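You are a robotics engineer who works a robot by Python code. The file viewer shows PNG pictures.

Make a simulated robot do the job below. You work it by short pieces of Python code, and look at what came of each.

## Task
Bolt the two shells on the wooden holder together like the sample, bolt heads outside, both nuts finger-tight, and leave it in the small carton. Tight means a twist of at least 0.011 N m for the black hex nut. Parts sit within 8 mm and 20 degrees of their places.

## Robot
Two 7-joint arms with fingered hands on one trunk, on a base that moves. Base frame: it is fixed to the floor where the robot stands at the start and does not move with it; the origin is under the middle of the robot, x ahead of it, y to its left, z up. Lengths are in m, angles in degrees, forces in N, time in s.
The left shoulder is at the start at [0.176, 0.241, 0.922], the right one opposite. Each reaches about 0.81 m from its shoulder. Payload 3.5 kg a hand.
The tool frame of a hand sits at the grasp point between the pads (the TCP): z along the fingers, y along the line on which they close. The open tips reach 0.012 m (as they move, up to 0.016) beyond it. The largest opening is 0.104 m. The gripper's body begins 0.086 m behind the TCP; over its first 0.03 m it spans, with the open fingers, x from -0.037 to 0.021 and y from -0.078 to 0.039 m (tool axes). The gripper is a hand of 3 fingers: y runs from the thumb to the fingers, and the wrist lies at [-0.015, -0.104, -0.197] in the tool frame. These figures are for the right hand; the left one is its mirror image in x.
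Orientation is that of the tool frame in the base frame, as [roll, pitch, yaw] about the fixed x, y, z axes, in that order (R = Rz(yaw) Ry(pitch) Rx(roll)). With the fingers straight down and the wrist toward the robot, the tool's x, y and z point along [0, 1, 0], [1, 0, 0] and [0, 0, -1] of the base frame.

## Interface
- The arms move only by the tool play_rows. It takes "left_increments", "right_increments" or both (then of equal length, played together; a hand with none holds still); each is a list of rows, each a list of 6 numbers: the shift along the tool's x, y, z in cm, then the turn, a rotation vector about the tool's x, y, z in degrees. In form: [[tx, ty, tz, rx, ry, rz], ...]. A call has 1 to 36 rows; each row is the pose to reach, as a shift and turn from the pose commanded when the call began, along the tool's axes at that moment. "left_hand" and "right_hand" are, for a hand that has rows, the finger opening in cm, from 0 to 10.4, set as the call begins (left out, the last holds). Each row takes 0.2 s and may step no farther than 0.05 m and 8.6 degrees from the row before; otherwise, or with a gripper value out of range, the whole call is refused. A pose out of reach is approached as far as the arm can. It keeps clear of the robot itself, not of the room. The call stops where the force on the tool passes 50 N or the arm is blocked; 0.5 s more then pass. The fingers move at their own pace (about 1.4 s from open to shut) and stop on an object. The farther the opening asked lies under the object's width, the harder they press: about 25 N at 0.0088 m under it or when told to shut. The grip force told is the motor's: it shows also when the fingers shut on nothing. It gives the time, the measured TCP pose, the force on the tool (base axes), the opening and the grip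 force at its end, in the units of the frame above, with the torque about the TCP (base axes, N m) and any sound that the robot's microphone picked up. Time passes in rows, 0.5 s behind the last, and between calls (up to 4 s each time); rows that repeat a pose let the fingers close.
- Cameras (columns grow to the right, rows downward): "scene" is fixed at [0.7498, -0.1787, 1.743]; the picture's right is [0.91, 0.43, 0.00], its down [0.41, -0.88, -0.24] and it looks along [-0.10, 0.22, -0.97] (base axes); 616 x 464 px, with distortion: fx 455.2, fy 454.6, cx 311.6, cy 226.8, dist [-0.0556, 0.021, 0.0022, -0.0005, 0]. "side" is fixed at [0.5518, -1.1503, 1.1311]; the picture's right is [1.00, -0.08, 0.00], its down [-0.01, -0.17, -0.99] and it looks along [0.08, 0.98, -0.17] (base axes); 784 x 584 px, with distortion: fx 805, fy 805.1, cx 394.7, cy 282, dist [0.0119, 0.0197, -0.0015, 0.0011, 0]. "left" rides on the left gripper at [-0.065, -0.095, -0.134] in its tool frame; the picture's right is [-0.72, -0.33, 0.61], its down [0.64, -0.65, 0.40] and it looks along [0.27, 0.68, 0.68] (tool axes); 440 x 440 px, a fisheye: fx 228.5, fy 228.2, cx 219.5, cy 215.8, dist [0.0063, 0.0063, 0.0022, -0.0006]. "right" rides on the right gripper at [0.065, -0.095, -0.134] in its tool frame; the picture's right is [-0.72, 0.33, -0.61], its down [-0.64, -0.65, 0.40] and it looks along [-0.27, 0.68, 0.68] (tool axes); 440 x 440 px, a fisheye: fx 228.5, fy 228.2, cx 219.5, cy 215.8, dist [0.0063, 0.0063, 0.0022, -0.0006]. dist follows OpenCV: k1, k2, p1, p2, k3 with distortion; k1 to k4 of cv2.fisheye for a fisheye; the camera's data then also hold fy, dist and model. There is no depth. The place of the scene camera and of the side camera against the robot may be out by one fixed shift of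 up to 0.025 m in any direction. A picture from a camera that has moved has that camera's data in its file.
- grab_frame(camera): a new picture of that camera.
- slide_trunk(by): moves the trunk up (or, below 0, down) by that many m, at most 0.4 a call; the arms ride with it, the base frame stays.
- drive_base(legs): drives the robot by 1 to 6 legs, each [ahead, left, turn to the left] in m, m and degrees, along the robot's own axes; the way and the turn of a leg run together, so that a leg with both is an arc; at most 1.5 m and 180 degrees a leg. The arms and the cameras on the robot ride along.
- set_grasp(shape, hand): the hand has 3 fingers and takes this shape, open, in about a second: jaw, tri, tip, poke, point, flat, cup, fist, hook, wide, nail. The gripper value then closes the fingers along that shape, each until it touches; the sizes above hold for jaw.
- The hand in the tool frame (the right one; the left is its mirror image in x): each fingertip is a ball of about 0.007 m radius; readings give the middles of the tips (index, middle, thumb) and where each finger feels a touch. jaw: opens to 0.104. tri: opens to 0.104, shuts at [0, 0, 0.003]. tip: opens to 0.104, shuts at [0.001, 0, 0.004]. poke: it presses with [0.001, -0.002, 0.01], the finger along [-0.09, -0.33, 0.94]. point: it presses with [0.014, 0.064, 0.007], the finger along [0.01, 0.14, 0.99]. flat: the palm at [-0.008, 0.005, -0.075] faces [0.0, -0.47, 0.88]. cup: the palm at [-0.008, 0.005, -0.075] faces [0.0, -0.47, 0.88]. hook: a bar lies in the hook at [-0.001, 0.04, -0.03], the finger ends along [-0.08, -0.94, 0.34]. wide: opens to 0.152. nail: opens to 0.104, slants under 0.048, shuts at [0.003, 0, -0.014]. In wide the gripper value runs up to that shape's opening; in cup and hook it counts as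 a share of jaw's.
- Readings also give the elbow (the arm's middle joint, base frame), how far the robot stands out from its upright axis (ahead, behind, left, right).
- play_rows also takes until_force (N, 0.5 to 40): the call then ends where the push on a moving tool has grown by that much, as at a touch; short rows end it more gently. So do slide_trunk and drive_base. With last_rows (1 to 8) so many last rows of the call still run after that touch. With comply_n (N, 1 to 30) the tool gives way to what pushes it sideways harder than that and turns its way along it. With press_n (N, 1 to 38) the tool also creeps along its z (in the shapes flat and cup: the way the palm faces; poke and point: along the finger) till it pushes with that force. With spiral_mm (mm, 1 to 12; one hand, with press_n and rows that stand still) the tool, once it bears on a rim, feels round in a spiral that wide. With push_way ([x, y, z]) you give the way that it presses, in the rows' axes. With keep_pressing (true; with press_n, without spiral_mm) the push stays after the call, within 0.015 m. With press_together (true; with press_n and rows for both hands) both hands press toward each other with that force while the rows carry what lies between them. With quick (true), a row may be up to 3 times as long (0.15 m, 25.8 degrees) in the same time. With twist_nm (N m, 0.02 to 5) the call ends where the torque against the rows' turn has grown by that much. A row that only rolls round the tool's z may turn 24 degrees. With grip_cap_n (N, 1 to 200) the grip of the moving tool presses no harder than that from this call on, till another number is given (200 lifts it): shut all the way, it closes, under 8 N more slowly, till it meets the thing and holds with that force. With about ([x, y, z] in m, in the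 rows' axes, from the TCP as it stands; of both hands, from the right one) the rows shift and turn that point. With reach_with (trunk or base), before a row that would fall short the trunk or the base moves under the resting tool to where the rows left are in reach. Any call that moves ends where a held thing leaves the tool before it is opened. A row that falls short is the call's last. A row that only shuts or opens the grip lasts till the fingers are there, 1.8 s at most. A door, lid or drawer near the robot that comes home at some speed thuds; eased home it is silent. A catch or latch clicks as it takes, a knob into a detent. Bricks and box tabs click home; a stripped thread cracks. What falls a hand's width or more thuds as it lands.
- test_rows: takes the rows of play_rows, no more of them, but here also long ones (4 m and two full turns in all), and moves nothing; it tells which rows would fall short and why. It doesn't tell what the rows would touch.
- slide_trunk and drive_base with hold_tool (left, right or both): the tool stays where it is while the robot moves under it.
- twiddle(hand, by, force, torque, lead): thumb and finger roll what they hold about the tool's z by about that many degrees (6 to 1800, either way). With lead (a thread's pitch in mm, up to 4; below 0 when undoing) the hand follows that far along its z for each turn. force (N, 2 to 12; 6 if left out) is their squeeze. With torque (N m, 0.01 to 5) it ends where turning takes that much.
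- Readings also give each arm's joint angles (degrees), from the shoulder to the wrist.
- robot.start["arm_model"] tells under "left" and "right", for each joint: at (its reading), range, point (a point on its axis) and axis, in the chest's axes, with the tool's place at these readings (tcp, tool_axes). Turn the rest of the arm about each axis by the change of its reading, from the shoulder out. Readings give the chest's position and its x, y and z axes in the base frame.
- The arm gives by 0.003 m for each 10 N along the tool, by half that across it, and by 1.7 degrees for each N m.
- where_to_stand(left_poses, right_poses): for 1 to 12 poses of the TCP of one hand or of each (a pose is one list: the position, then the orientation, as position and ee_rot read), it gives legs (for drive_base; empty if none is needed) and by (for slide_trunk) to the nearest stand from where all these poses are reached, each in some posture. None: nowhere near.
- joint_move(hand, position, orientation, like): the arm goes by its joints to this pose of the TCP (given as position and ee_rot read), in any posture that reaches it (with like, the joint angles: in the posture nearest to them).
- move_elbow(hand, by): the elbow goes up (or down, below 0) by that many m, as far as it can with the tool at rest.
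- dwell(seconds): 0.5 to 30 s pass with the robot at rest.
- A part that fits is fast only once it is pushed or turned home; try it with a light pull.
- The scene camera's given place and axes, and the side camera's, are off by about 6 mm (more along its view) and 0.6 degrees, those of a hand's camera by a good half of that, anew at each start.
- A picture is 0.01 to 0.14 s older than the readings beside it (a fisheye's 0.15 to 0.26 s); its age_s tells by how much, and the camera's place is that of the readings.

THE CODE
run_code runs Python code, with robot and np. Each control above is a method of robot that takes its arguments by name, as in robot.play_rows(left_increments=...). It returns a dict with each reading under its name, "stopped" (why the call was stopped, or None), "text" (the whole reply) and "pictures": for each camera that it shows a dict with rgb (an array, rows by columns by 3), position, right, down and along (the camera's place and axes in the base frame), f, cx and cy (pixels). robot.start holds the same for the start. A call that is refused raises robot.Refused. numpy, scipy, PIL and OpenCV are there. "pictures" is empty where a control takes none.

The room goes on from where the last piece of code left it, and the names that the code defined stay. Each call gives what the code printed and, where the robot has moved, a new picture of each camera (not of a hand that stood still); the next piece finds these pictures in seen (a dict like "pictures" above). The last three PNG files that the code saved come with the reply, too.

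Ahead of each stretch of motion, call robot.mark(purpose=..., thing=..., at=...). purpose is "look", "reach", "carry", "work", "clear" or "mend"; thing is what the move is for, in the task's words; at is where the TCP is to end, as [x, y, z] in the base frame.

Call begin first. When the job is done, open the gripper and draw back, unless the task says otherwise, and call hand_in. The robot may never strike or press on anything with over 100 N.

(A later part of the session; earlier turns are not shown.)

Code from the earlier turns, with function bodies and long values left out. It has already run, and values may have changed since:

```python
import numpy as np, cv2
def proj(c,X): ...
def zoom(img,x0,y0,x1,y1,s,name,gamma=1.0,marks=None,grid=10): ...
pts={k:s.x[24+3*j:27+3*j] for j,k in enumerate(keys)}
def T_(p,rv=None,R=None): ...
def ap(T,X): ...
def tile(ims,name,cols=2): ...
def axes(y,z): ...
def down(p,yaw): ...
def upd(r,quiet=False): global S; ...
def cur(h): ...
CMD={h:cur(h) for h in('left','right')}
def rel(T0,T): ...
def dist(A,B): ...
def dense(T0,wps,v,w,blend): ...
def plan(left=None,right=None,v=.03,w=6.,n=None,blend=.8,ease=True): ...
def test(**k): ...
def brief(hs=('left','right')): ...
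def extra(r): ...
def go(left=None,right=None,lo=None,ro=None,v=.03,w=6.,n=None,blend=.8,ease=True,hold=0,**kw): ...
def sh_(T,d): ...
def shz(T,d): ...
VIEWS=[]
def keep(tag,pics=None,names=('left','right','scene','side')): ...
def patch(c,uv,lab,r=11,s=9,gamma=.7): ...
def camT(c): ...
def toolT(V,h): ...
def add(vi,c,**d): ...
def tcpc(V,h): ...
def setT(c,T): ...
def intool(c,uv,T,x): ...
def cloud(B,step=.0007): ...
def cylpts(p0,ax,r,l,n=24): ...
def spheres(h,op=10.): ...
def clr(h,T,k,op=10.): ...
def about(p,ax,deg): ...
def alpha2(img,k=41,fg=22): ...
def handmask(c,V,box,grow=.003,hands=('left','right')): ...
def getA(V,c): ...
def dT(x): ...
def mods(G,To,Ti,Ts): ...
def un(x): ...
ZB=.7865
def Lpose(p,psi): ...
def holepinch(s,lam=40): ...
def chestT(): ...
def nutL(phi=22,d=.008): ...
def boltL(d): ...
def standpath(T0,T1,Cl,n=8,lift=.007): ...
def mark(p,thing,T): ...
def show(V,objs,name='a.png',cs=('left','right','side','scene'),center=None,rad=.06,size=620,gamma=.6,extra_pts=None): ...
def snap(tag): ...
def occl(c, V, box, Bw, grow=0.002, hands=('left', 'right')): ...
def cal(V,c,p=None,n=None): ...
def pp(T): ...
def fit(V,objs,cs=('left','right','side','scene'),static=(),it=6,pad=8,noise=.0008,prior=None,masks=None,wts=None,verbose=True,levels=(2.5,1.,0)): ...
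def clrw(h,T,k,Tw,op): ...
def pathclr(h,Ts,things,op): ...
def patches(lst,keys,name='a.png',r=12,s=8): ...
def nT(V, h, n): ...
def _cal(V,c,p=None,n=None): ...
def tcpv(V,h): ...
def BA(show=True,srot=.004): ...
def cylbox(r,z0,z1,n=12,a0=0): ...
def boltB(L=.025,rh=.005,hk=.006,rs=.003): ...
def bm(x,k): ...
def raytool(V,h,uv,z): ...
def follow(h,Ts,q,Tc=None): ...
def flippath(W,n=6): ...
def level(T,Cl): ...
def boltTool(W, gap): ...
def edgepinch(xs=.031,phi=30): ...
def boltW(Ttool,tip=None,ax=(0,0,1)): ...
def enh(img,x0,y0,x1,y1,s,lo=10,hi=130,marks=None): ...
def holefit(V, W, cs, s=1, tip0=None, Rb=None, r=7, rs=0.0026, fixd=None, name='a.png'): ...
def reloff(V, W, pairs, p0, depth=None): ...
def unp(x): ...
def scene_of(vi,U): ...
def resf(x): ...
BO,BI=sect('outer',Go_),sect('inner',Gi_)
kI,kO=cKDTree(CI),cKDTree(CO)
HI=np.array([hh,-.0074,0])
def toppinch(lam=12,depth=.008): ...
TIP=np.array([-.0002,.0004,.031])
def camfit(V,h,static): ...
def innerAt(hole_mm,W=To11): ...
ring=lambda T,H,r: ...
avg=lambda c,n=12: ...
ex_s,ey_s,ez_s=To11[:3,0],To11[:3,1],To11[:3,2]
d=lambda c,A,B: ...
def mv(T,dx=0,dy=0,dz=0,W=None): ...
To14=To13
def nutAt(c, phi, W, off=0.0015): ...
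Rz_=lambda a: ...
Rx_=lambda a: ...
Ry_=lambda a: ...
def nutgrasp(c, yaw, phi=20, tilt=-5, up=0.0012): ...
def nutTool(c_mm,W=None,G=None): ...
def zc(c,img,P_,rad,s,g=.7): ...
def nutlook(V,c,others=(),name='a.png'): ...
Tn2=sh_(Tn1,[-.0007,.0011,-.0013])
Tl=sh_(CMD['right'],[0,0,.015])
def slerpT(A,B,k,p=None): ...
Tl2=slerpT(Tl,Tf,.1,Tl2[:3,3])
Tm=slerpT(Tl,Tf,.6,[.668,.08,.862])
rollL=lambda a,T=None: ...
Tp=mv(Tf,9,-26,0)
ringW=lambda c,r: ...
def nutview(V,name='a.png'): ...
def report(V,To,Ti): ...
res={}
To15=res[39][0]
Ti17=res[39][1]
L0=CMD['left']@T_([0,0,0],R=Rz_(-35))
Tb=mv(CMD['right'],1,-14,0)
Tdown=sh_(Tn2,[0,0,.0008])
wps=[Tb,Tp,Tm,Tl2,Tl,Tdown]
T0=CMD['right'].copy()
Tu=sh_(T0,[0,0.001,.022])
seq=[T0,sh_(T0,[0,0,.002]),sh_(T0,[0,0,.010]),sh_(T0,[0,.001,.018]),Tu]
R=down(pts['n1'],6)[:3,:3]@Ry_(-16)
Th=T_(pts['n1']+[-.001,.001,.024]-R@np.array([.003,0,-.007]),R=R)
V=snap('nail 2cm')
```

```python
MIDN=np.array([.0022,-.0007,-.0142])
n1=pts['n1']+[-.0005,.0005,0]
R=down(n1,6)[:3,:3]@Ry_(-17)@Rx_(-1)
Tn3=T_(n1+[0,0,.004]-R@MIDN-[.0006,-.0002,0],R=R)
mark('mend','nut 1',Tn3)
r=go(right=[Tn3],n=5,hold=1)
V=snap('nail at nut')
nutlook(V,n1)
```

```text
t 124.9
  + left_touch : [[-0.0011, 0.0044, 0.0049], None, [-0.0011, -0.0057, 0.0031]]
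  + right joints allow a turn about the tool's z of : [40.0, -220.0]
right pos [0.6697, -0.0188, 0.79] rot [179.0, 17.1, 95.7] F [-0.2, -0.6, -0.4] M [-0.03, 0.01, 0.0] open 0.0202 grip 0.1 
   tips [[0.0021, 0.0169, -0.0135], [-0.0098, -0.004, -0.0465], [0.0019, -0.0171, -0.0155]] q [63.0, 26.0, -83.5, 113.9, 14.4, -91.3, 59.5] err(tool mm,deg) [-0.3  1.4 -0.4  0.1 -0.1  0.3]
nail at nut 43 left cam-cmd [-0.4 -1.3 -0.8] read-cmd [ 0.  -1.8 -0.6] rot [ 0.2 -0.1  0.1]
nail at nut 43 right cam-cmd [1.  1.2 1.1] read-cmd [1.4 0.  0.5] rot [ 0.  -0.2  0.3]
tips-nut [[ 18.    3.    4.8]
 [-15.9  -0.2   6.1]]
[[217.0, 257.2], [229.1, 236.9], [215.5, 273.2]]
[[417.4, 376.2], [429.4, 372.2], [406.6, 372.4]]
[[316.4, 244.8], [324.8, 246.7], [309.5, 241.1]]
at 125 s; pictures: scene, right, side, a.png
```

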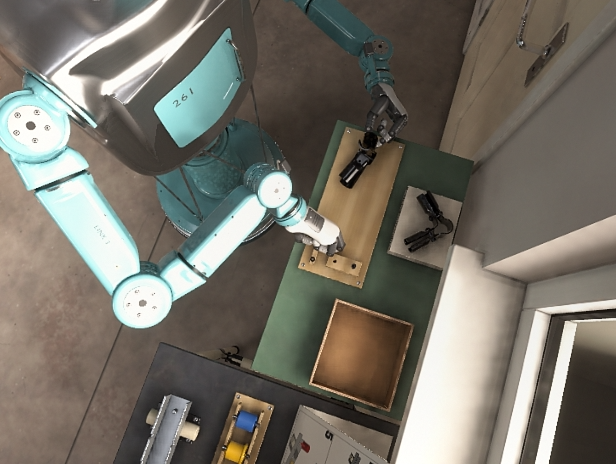

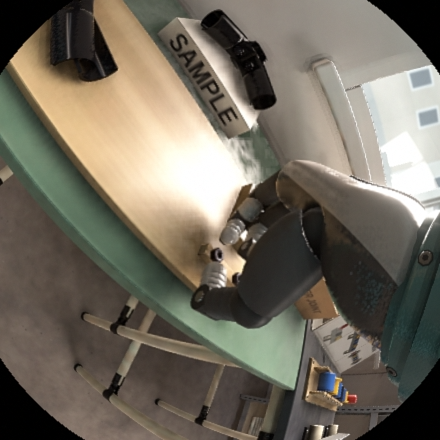

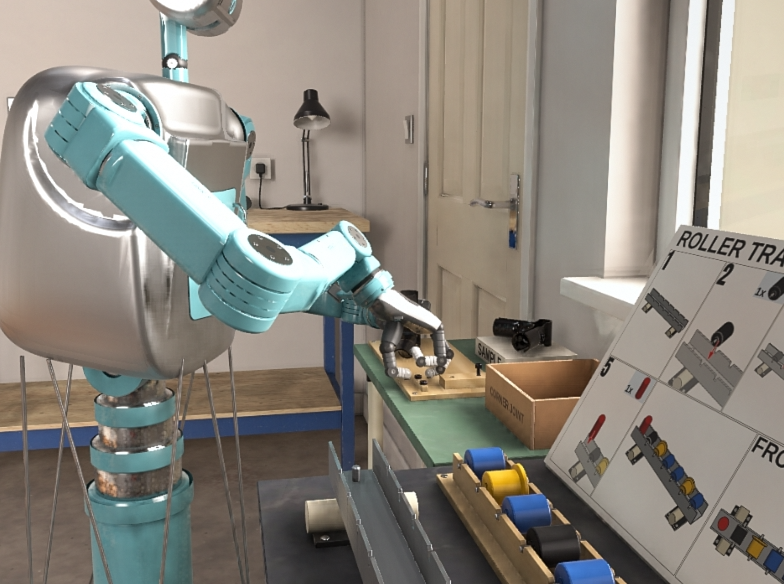

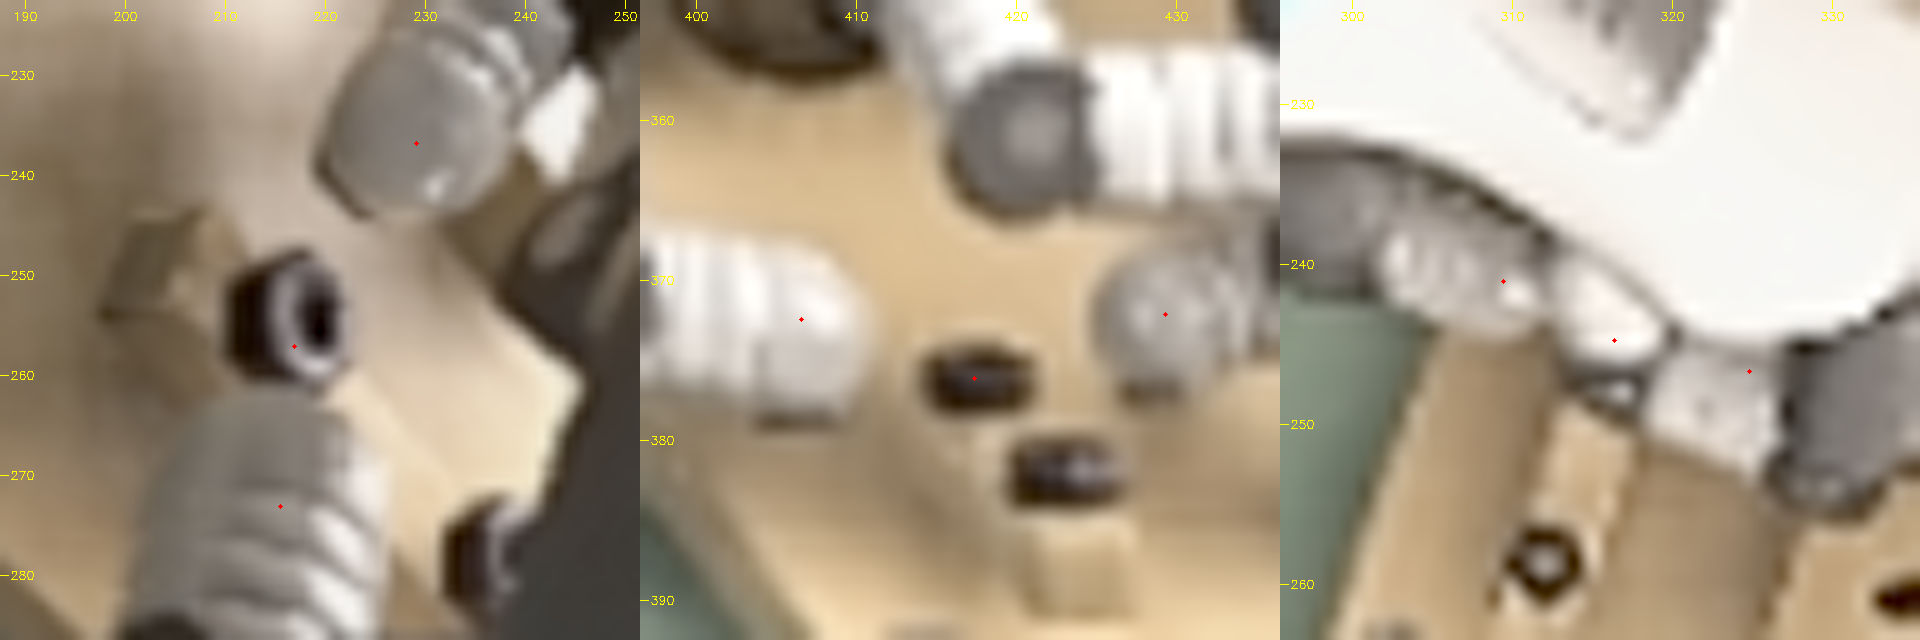

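```python
Tn4=sh_(Tn3,[0,.0003,-.0011])
mark('mend','nut 1',Tn4)
r=go(right=[Tn4],n=1)
r=go(right=[Tn4],n=1,hold=4,ro=0,grip_cap_n=7)
V=snap('nail pinched')
nutlook(V,n1+[.0005,.0012,0])
```

```text
t 125.3
  + left_touch : [[-0.0008, 0.0039, 0.0043], None, [-0.0008, -0.0059, 0.003]]
  + right joints allow a turn about the tool's z of : [40.0, -220.0]
right pos [0.6676, -0.0194, 0.7891] rot [179.0, 17.1, 95.7] F [-0.6, 0.8, -0.1] M [0.01, -0.03, 0.05] open 0.0202 grip 0.0 
   tips [[0.0021, 0.0169, -0.0135], [-0.0098, -0.004, -0.0465], [0.0019, -0.0171, -0.0155]] q [63.0, 26.1, -83.5, 113.8, 14.4, -91.0, 59.4] err(tool mm,deg) [-1.  -0.8 -0.4  0.1 -0.1  0.3]
t 127.3
  + left_mean force : [0.14, 0.1, 0.98]
  + left_touch : [[-0.0004, 0.0036, 0.0038], None, [-0.0008, -0.0065, 0.0035]]
  + right_mean force : [1.35, 0.59, 0.75]
  + right_touch : [[0.0021, 0.0043, -0.0099], None, [0.0032, -0.0067, -0.0123]]
  + right joints allow a turn about the tool's z of : [40.0, -220.0]
right pos [0.6706, -0.0201, 0.7891] rot [179.1, 17.1, 95.7] F [2.1, 0.6, 0.5] M [0.01, -0.03, -0.01] open 0.0063 grip 7.0 
   tips [[0.0024, 0.0092, -0.0137], [-0.008, -0.0047, -0.0558], [0.003, -0.0115, -0.0162]] q [63.0, 26.1, -83.4, 113.7, 14.5, -91.0, 59.4] err(tool mm,deg) [-1.9  2.1 -0.1  0.2 -0.1  0.3]
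nail pinched 44 left cam-cmd [-0.3 -1.3 -0.9] read-cmd [ 0.1 -1.8 -0.7] rot [ 0.2 -0.1  0.1]
nail pinched 44 right cam-cmd [ 2.3 -0.4  1.4] read-cmd [ 2.3 -1.6  0.7] rot [ 0.  -0.1  0.3]
tips-nut [[11.  -0.   3.9]
 [-9.7 -0.9  5.8]]
[[215.8, 255.2], [225.8, 244.1], [217.8, 265.3]]
[[417.7, 375.9], [425.1, 373.2], [411.1, 372.5]]
[[316.9, 244.4], [321.6, 246.3], [312.5, 242.3]]
at 127 s; pictures: scene, right, side, a.png
```

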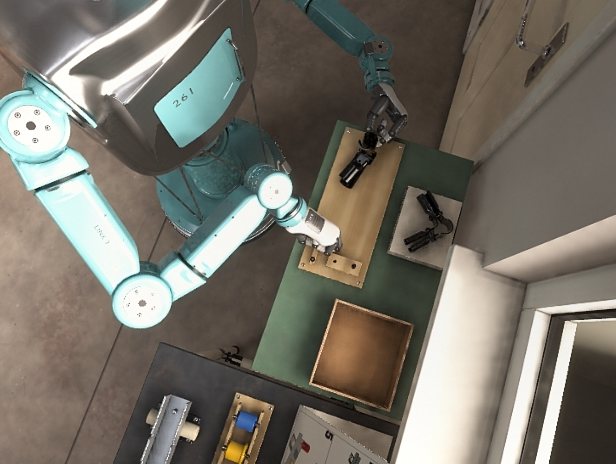

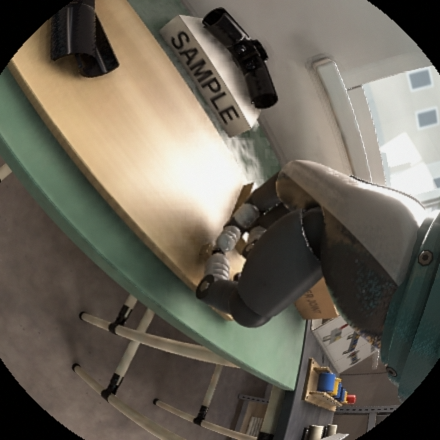

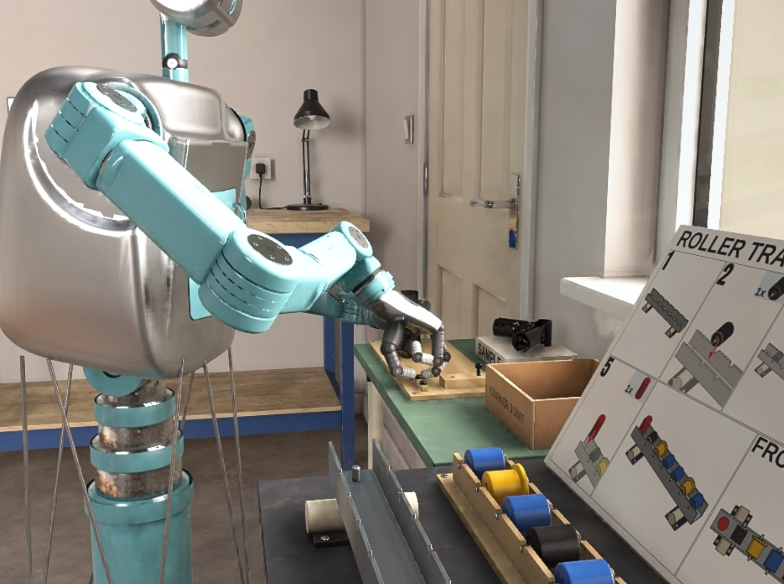

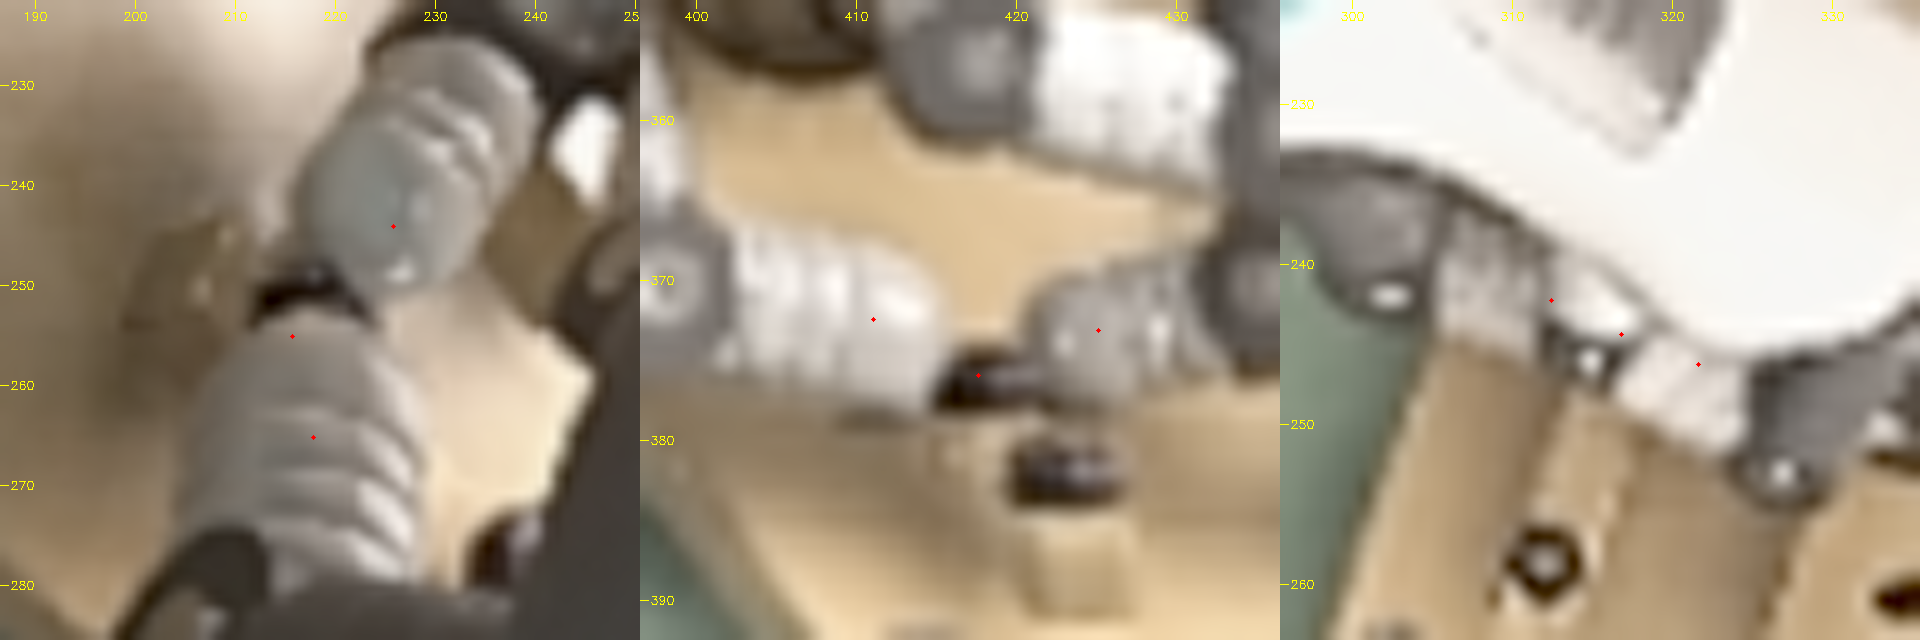

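```python
Tl=sh_(CMD['right'],[0.0005,0,.022])
mark('carry','nut 1',nutTool([29,-10,0]))
r=go(right=[Tl],n=4,hold=1)
V=snap('nail lifted')
n1u=n1+[.0005,.0012,.022]
nutlook(V,n1u)
```

```text
t 128.4
  + left_touch : [[-0.0009, 0.0042, 0.0049], None, [-0.0004, -0.0063, 0.003]]
  + right_touch : [[0.001, 0.0013, -0.0075], None, [0.0018, -0.0076, -0.0074]]
  + right joints allow a turn about the tool's z of : [30.0, -220.0]
right pos [0.6691, -0.0201, 0.8123] rot [179.1, 17.1, 95.7] F [-0.2, 0.7, 0.0] M [-0.02, 0.02, 0.01] open 0.0038 grip 7.5 
   tips [[0.0039, 0.0075, -0.0142], [-0.0078, -0.003, -0.0573], [0.0026, -0.0125, -0.0147]] q [64.5, 26.1, -81.6, 116.0, 16.6, -93.9, 58.4] err(tool mm,deg) [-2.1  0.1 -1.3  0.2 -0.1  0.3]
nail lifted 45 left cam-cmd [-0.4 -1.3 -0.8] read-cmd [ 0.  -1.8 -0.6] rot [ 0.2 -0.1  0.1]
nail lifted 45 right cam-cmd [ 0.8 -0.6  0.2] read-cmd [ 0.3 -1.6  1.9] rot [ 0.1 -0.1  0.3]
tips-nut [[  8.2   1.2   2.7]
 [-11.6  -1.9   3.3]]
[[217.5, 253.9], [224.0, 244.4], [216.4, 267.3]]
[[417.7, 361.4], [423.1, 359.2], [409.9, 359.7]]
[[316.9, 242.3], [320.8, 243.2], [311.4, 240.4]]
at 128 s; pictures: scene, right, side, a.png
```

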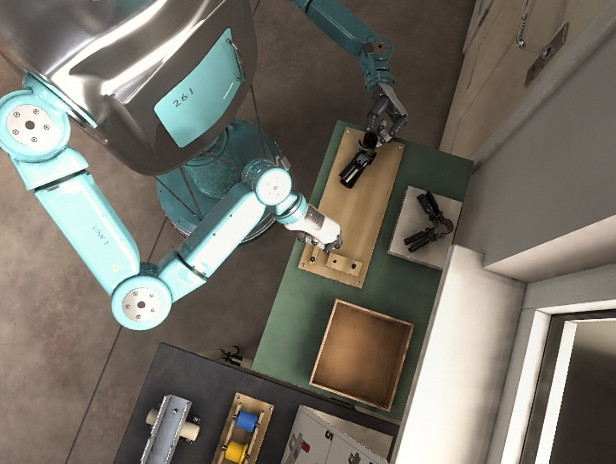

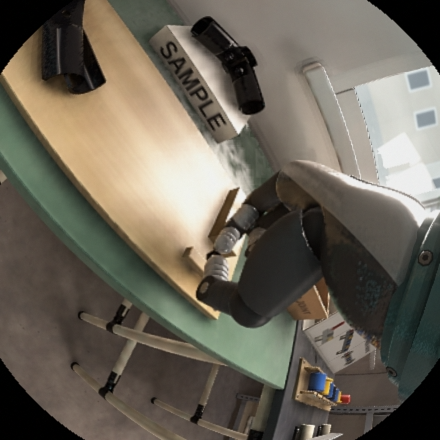

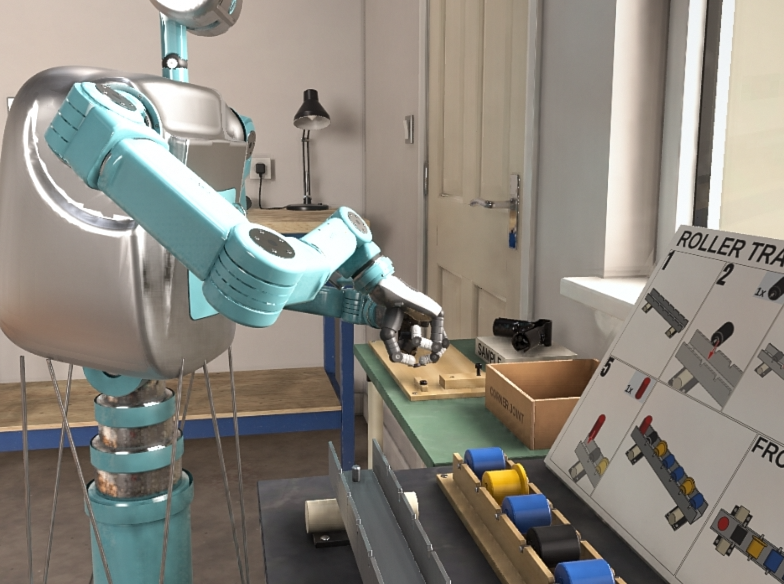

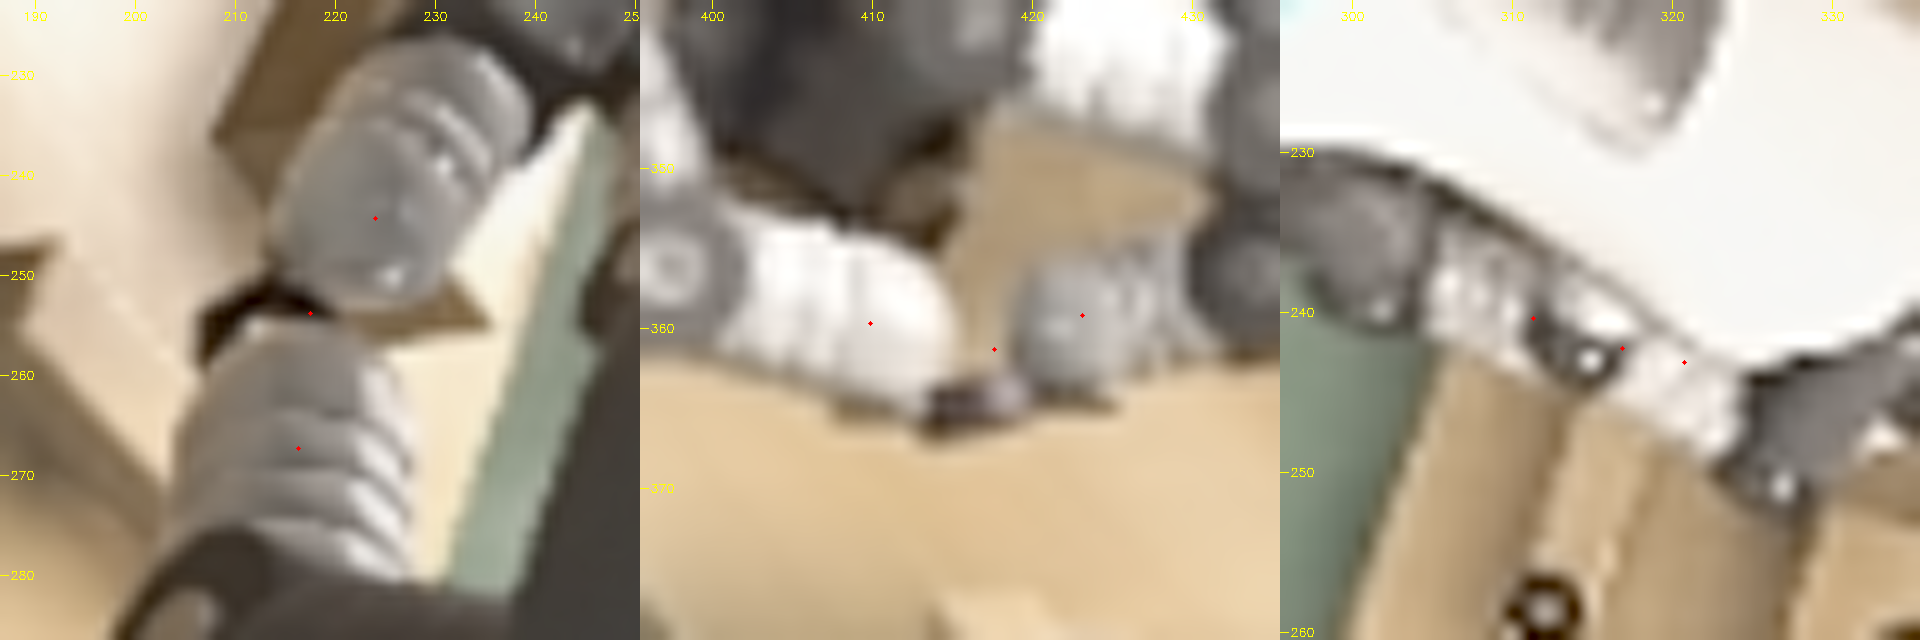

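```python
V=VIEWS[45]
A_s=avg('side',16);A_r=avg('right',16)
def hexlines(N,af=.010,h=.005):
    a=np.radians(np.arange(7)*60);r=af/2/np.cos(np.radians(30));P=np.c_[r*np.cos(a),r*np.sin(a),0*a]
    L=[P+[0,0,h/2],P-[0,0,h/2]]+[np.array([p+[0,0,h/2],p-[0,0,h/2]]) for p in P[:6]];return [ap(N,l) for l in L]
def drawl(im,c,L,x0,y0,s,col=(255,0,0),off=(0,0)):
    for l in L:
        u=((proj(c,l)+off-[x0,y0]+.5)*s).astype(np.int32);cv2.polylines(im,[u],False,col,1)
    return im
Tt=tcpc(V,'right');cS=cal(V,'side');cR=cal(V,'right')
ims=[enh(A_s,406,356,428,372,28,10,200),enh(A_r,200,243,226,266,22,5,160)]
for R in (Ry_(17)@Rx_(-10),Rx_(-10)):
    N=Tt@T_([.0014,-.0028,-.0072],R=R)
    ims+=[drawl(ims[0].copy(),cS,hexlines(N),406,356,28),drawl(ims[1].copy(),cR,hexlines(N),200,243,22)]
tile(ims,'a.png',2)
```

```text
at 128 s; pictures: a.png
```

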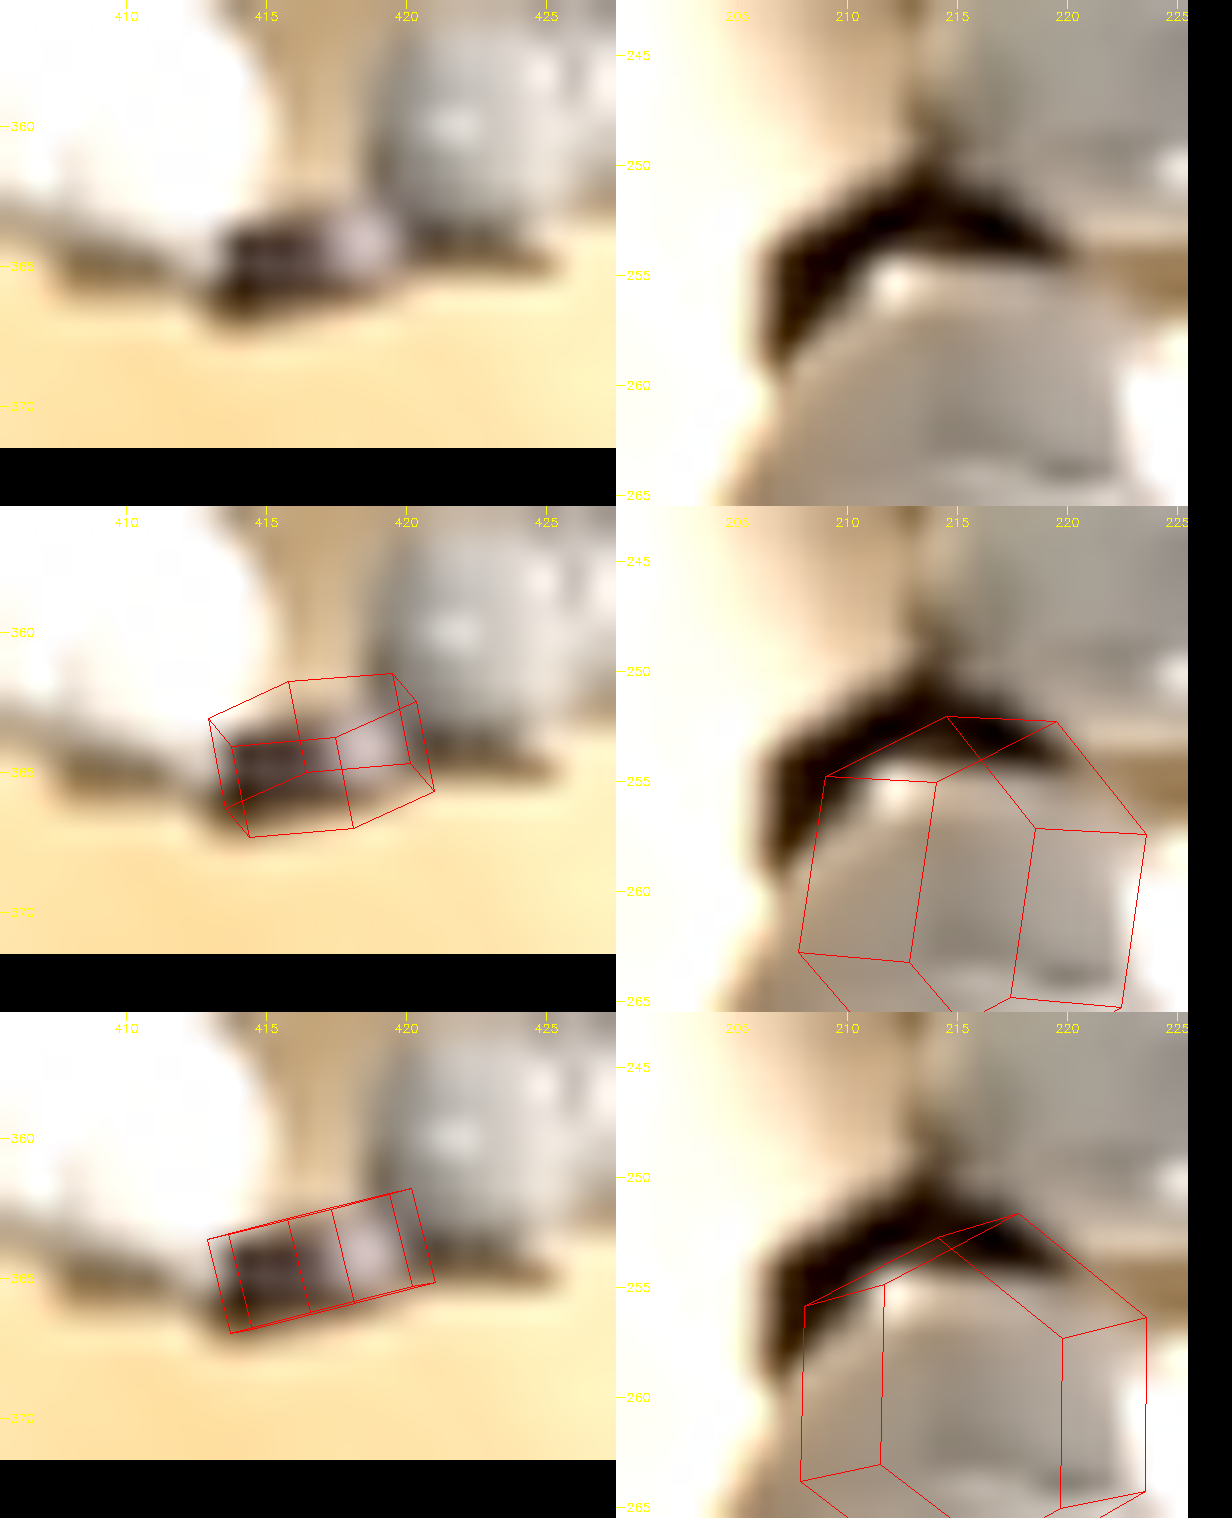

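```python
SHAPE={'left':'tip','right':'nail'}
_sph_tip=spheres if '_sph_tip' not in globals() else _sph_tip
def spheres(h,op=10.):
    if SHAPE[h]!='nail':return _sph_tip(h,op)
    d=(op-5)/2
    ch=[[(3.3,8+d,-14,7.3),(4,24+d,-18,7.6),(7,40+d*.5,-40,8.6),(14,32,-81,9.5)],[(2.6,-12-d,-14.5,8.2),(3,-30-d,-20,8.6),(4,-43-d*.4,-57,10.5),(5,-30,-78,15),(5,-30,-96,14)],
        [(-8.5,-4,-52,7),(-9.5,3,-31,7.6),(-10,33,-31,8.6),(-10,33,-80,9.5)],[(-16,25,-92,12),(-22,-45,-125,15)],[(10,25,-92,12),(8,-45,-125,15)]]
    o=[]
    for c in ch:
        for a,b in zip(c[:-1],c[1:]):o+=list(np.linspace(a,b,8))
    o=np.array(o)/1000
    if h=='left':o[:,0]*=-1
    return o
V=VIEWS[45]
To16,Ti18=fit(V,[(BO,To15),(BI,about(ap(Ti17,HI),ex_s,-4)@about(ap(Ti17,HI),ez_s,-4)@Ti17)],prior=[.05,.01,.01,.01,.03,.02]+[.02]*6,masks={'left':[(236,284,268,322)]})
report(V,To16,Ti18);show(V,[ap(To16,BO),ap(Ti18,BI)],'a.png',rad=.075)
def sphov(V,cn,h,box,s,op):
    c=cal(V,cn);im=zoom(V[cn]['rgb'],*box,s,None,.7);sp=spheres(h,op);X=ap(tcpc(V,h),sp[:,:3])
    for u,r_,d_ in zip(proj(c,X),sp[:,3],np.linalg.norm(X-c['position'],axis=1)):cv2.circle(im,(int((u[0]-box[0]+.5)*s),int((u[1]-box[1]+.5)*s)),int(r_/d_*c['f']*s),(255,0,0),1)
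    return im
tile([sphov(V,'side','right',(365,280,465,380),7,5),sphov(V,'right','right',(170,150,345,325),4,5)],'b.png')
```

```text
fit 576.8 moved [ 1.   0.5  0.8  0.2 -3.4  2.5 -3.2 -3.2 -0.1 -2.  -2.8 -1.3] cam offs [ 0.6 -0.2  0.3 -0.5  0.4 -0.3]
inner rel [ -0.2   1.    0.1  -6.4   4.7 -14.4] hole [23.9 -4.1  0.1] outer vs To14 [ 0.07  0.27  0.08  0.13 -4.19  2.82]
left tips in outer [[28.9, 16.3, -14.1], [30.1, 17.7, 7.3]] in inner [[29.3, 15.1, -11.5], [28.7, 14.2, 9.9]]
right tips in outer [[6.7, -222.9, -27.9], [8.5, -228.5, -8.7]] in inner [[69.3, -218.8, -51.1], [71.2, -226.1, -32.6]]
tip [ 27.8 -10.8  -5.1] nut [  -9.7 -232.7  -21.4]
at 128 s; pictures: a.png, b.png
```

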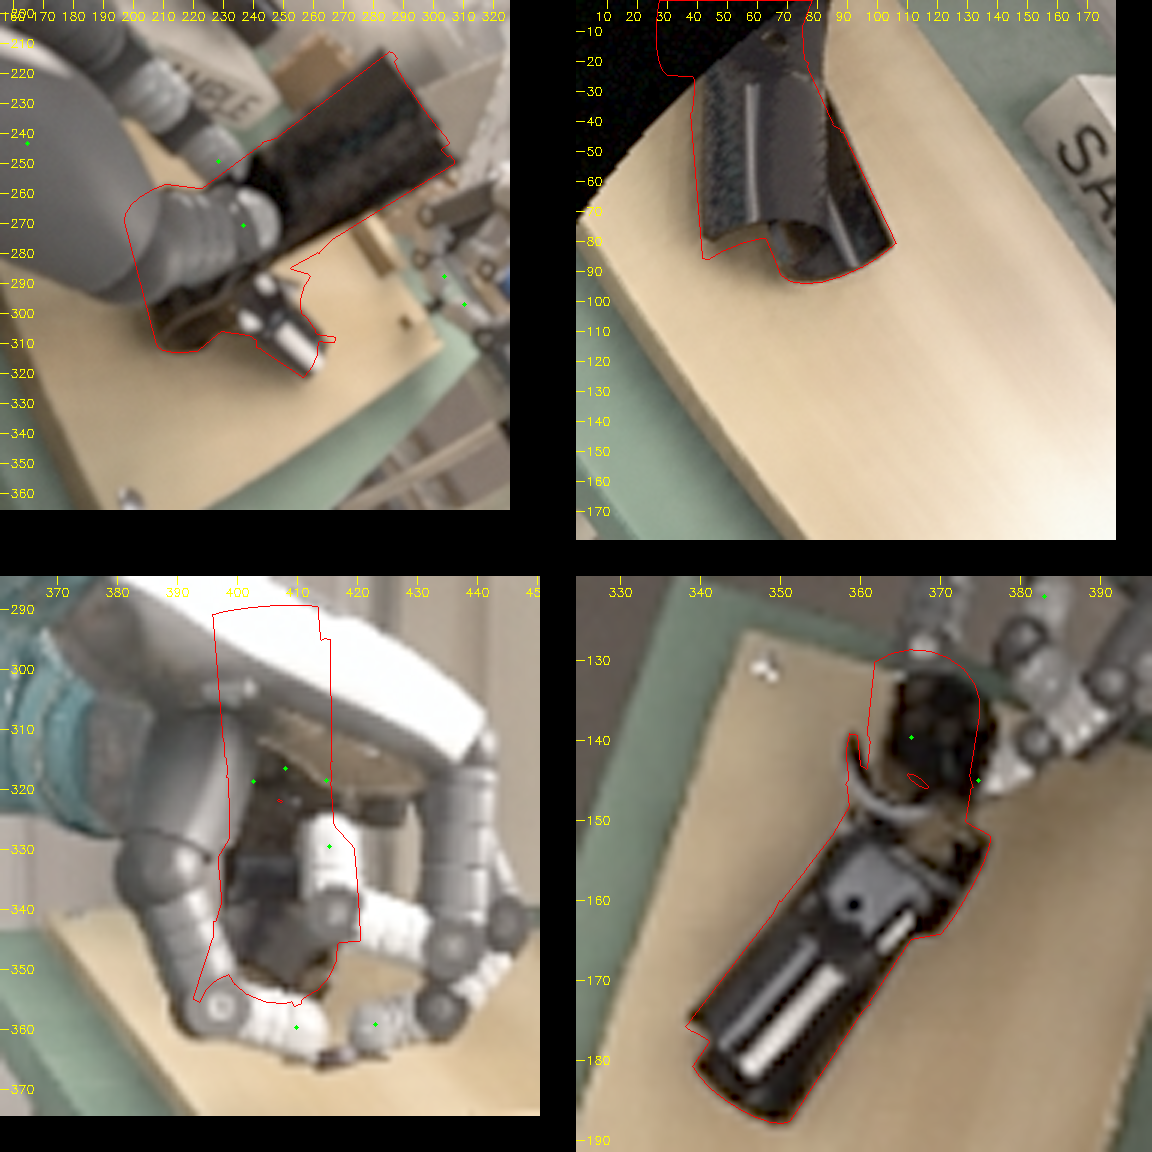

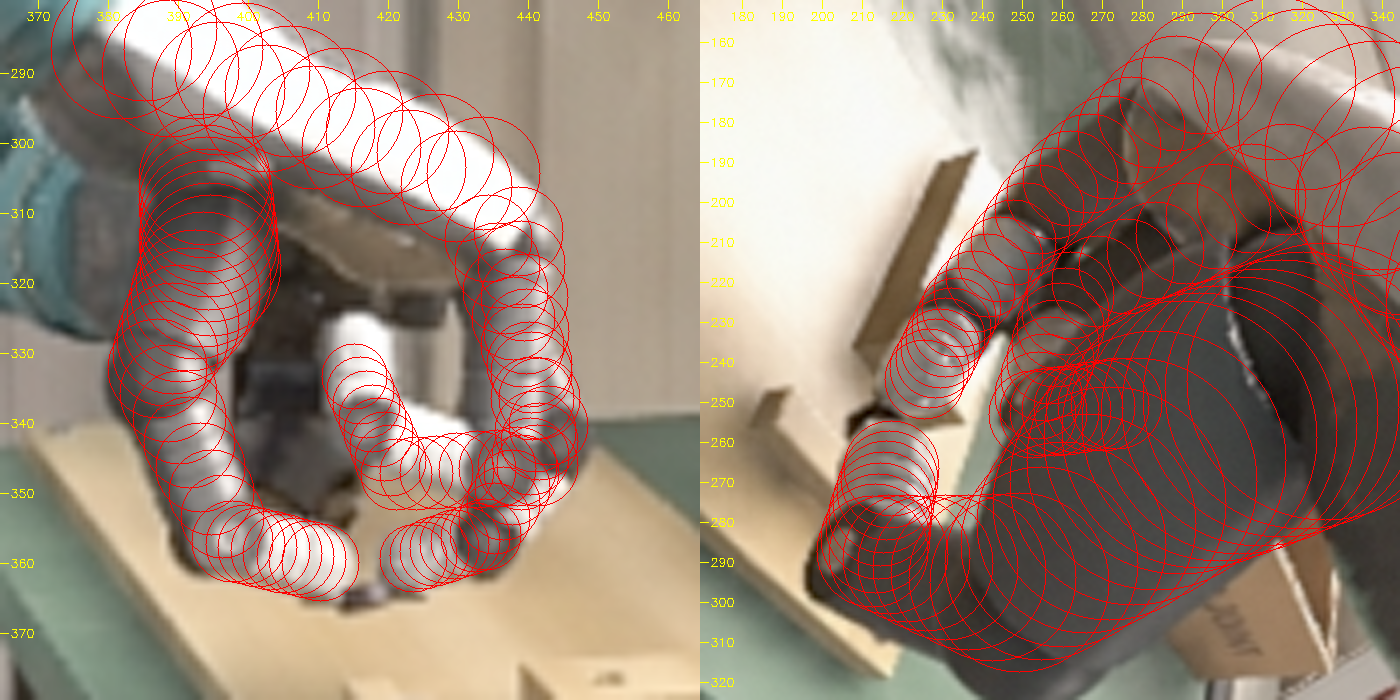

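```python
To16=mv(To14,0,1.2,.3)
h0=ap(To16,[.0282,-.0028,0])
Ti18=To16.copy();Ti18[:3,3]=h0-Ti18[:3,:3]@np.array(HI);Ti18=about(h0,ex_s,-8)@about(h0,ez_s,-13)@Ti18
show(V,[ap(To16,BO),ap(Ti18,BI)],'a.png',rad=.075)
print('tip',(ap(np.linalg.inv(To16),ap(tcpc(V,'left'),TIP))*1000).round(1),(ap(np.linalg.inv(To16),ap(cur('left'),TIP))*1000).round(1))
Gn=T_([.0033,-.0027,-.0071],R=Rx_(-10))
def nutTool(c_mm,phi=0,W=None,G=None):
    W=To16 if W is None else W;G=Gn if G is None else G
    f_=np.radians(phi)
    N=T_(ap(W,np.array(c_mm)/1000),R=W[:3,:3]@axes([0,0,-1],[-np.sin(f_),np.cos(f_),0]));return N@np.linalg.inv(G)
Tup=To16.copy();Tup[:3,3]=ap(To16,[.0282,-.001,0])-Tup[:3,:3]@np.array(HI);Tup=about(ap(Tup,HI),ez_s,-6)@Tup
for phi in (0,3,6,9):
    T=nutTool([29,-10.5,0],phi);s=spheres('right',5)
    out=[]
    for Tx in(Ti18,Tup):
        X=ap(np.linalg.inv(Tx)@T,s[:,:3]);out.append(((kI.query(X)[0]-s[:,3])*1000).reshape(-1,8).min(1).round(1).tolist())
    q,e,m=follow('right',[T],np.array([27,15,-57,103,4,-26,96.]))[0]
    wr=ap(T,[-.015,-.104,-.197])
    print(phi,out,'board',round(clr('right',T,kO,5)[1]-ZB*1000,1),'wrist',wr.round(3),q.round(),round(e,4),round(m))
```

```text
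tip [29.  -7.8 -1.9] [29.4 -8.2 -2.5]
0 [[2.0, 9.7, 34.8, 6.2, 17.8, 19.8, 19.8, 5.2, 5.4, 21.9, 26.8, 41.9], [6.0, 12.2, 34.8, 8.8, 17.1, 13.2, 13.2, -0.6, 0.0, 18.1, 18.9, 31.5]] board 5.0 wrist [0.583 0.007 0.813] [ 45.  17. -80.  79.  29.  16. 100.] 0.0 40
3 [[1.9, 9.6, 34.5, 5.8, 17.3, 23.3, 23.4, 6.4, 6.4, 22.4, 29.6, 45.2], [6.0, 12.1, 35.6, 8.4, 17.9, 16.5, 16.5, 0.7, 0.8, 18.5, 21.0, 34.5]] board 11.5 wrist [0.583 0.007 0.823] [ 46.  18. -79.  82.  30.  12.  98.] 0.0 41
6 [[1.8, 9.6, 34.2, 5.4, 16.9, 26.7, 26.9, 7.4, 7.4, 23.0, 32.4, 48.5], [5.9, 12.0, 36.5, 8.1, 18.7, 19.9, 19.9, 1.8, 1.8, 18.9, 23.4, 37.6]] board 18.1 wrist [0.583 0.006 0.834] [ 47.  19. -79.  85.  32.   8.  96.] 0.0 42
9 [[1.7, 9.5, 33.9, 5.0, 16.4, 30.2, 30.4, 8.5, 8.5, 23.6, 35.3, 51.9], [5.8, 12.0, 36.9, 7.7, 18.6, 23.2, 23.2, 2.8, 2.8, 19.3, 25.8, 40.7]] board 24.6 wrist [0.583 0.007 0.845] [ 47.  19. -79.  87.  33.   3.  93.] 0.0 42
at 128 s; pictures: a.png
```

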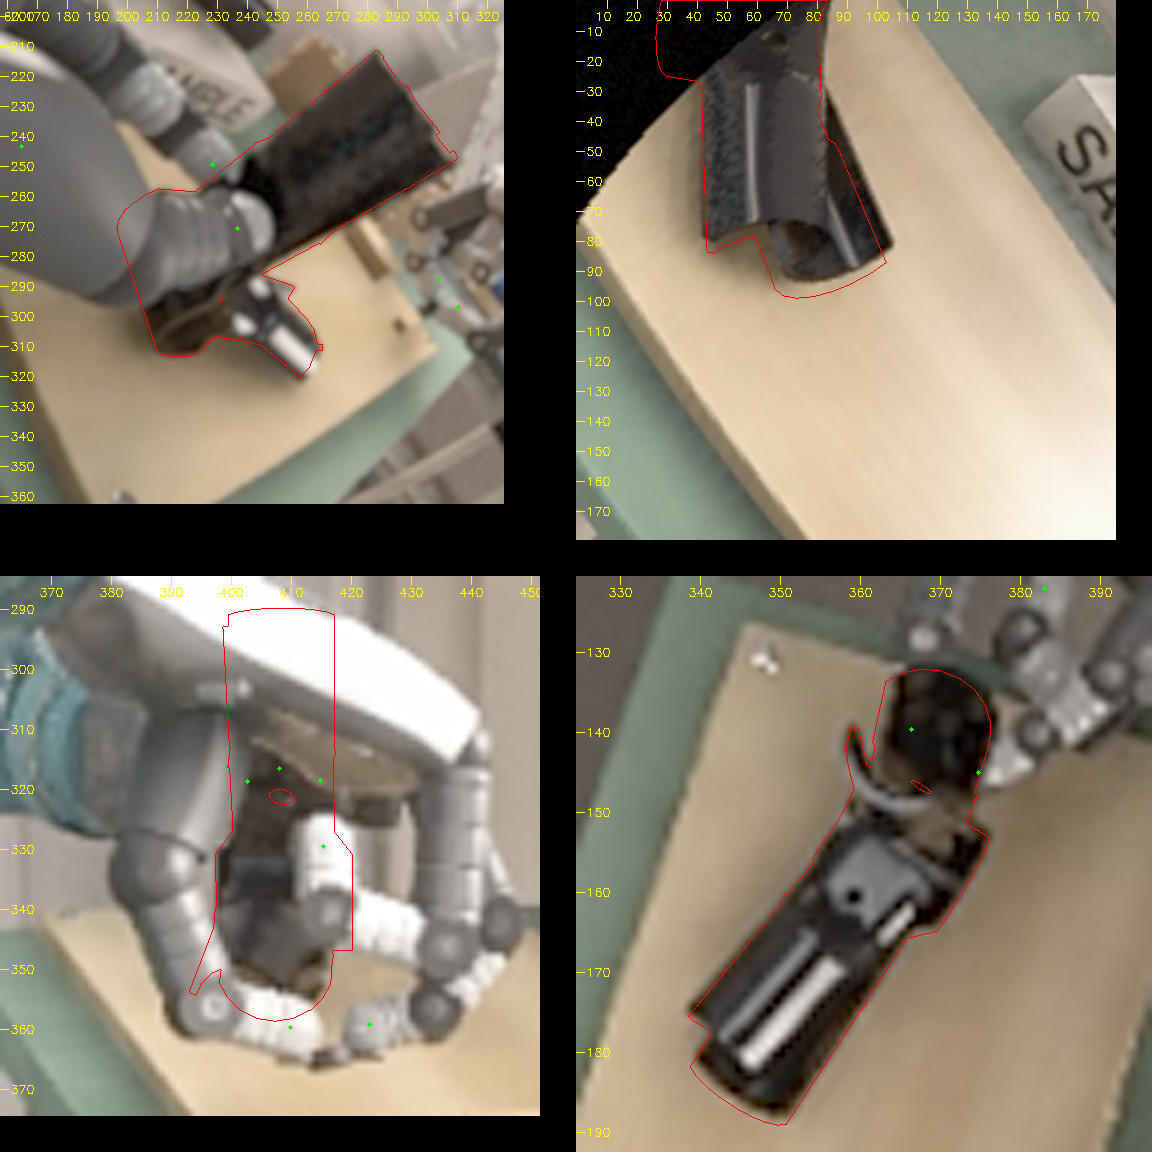

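```python
CMD['left']=shz(CMD['left'],[0,0,.0018]);L0=CMD['left'].copy()
Tf=nutTool([29,-24.5,-.3],6);Tp=nutTool([41,-50,-.3],11)
T0=CMD['right'].copy()
Tl2=slerpT(T0,Tf,.1,T0[:3,3]+[0,.008,.02]);Tm=slerpT(T0,Tf,.55,[.668,.085,.868])
wps=[Tl2,Tm,Tp,Tf]
P=plan(right=wps,v=.025,w=6.5)['right']
print([(clrw('right',T,kI,Ti18,5),round(clr('right',T,kO,5)[1]-ZB*1000)) for T in P])
o=robot.test_rows(right_increments=[rel(T0,T) for T in P]);print(len(P),o['text'])
if 'every row is in reach' in o['text']:
    mark('carry','nut 1',nutTool([29,-10,0],6))
    r=go(left=[rollL(-25)],right=wps,v=.025,w=6.5,hold=1)
    V=snap('nut before tip 2')
    cR=cal(V,'right');cS=cal(V,'side');cC=cal(V,'scene')
    tipw=ap(To16,np.array([29,-8,-.3])/1000);nw=(tcpc(V,'right')@Gn)[:3,3]
    print('nut',ap(np.linalg.inv(To16),nw)*1000)
    P_=np.array([tipw,nw]);print(proj(cR,P_).round(1).tolist(),proj(cS,P_).round(1).tolist(),proj(cC,P_).round(1).tolist(),proj(cal(V,'left'),P_).round(1).tolist(),sep='\n')
    tile([zc(cR,avg('right',6),P_,40,8,.55),zc(cS,avg('side',6),P_,32,10,.55),zc(cC,avg('scene',6),P_,20,16,.55),zc(cal(V,'left'),avg('left',6),P_,53,6,.55)],'a.png',2)
```

```text
[(140.9, 32), (143.8, 38), (143.3, 46), (137.7, 54), (129.2, 59), (121.3, 64), (114.0, 69), (107.4, 74), (101.7, 79), (96.5, 83), (89.3, 83), (79.1, 79), (68.6, 74), (58.6, 66), (49.7, 58), (41.5, 50), (31.9, 42), (21.9, 32), (14.2, 23), (10.2, 18)]
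20 every row is in reach
right fingertips at the last pose, as now bent (base frame): [[0.685, 0.181, 0.834], [0.677, 0.136, 0.826], [0.665, 0.179, 0.832]]
t 132.9
  + left_touch : [[-0.0016, 0.0038, 0.0044], None, [-0.0006, -0.0072, 0.0039]]
  + right_touch : [[0.0021, 0.0018, -0.0078], None, [0.0015, -0.0074, -0.0069]]
  + left joints allow a turn about the tool's z of : [120.0, -170.0]
  + right joints allow a turn about the tool's z of : [10.0, -70.0]
left pos [0.6809, 0.2348, 0.8328] rot [-89.8, 64.9, 173.9] F [-0.4, 0.4, 0.0] M [0.0, 0.0, 0.0] open 0.0058 grip 4.6 
   tips [[-0.0008, 0.0096, 0.004], [0.0081, -0.0033, -0.0569], [-0.0003, -0.0118, 0.0023]] q [-3.5, 44.6, -14.0, 108.5, 112.7, -27.1, 30.1] err(tool mm,deg) [ 0.5  0.2 -0.2  0.1 -0.1 -0.1]
right pos [0.678, 0.1935, 0.829] rot [-173.0, -84.3, 85.7] F [0.4, 0.2, 0.7] M [-0.03, 0.01, 0.02] open 0.0036 grip 7.1 
   tips [[0.0042, 0.0072, -0.0131], [-0.0078, -0.003, -0.0573], [0.0027, -0.0117, -0.0154]] q [57.7, 21.7, -94.8, 85.9, 71.5, 16.8, 67.0] err(tool mm,deg) [ 0.2  1.7 -1.4 -0.  -0.   0.1]
nut before tip 2 46 left cam-cmd [-0.2  2.  -1.1] read-cmd [ 0.   0.2 -0.6] rot [ 0.   0.  -0.1]
nut before tip 2 46 right cam-cmd [0.9 0.8 0.8] read-cmd [ 1.8 -1.3  0.3] rot [-0.1 -0.   0.1]
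nut [ 29.84154987 -23.61901152  -1.0608898 ]
[[201.8, 261.3], [213.8, 258.5]]
[[408.6, 322.2], [408.8, 323.7]]
[[363.9, 152.8], [360.5, 158.6]]
[[251.3, 268.2], [260.5, 271.4]]
at 133 s; pictures: scene, right, left, side, a.png
```

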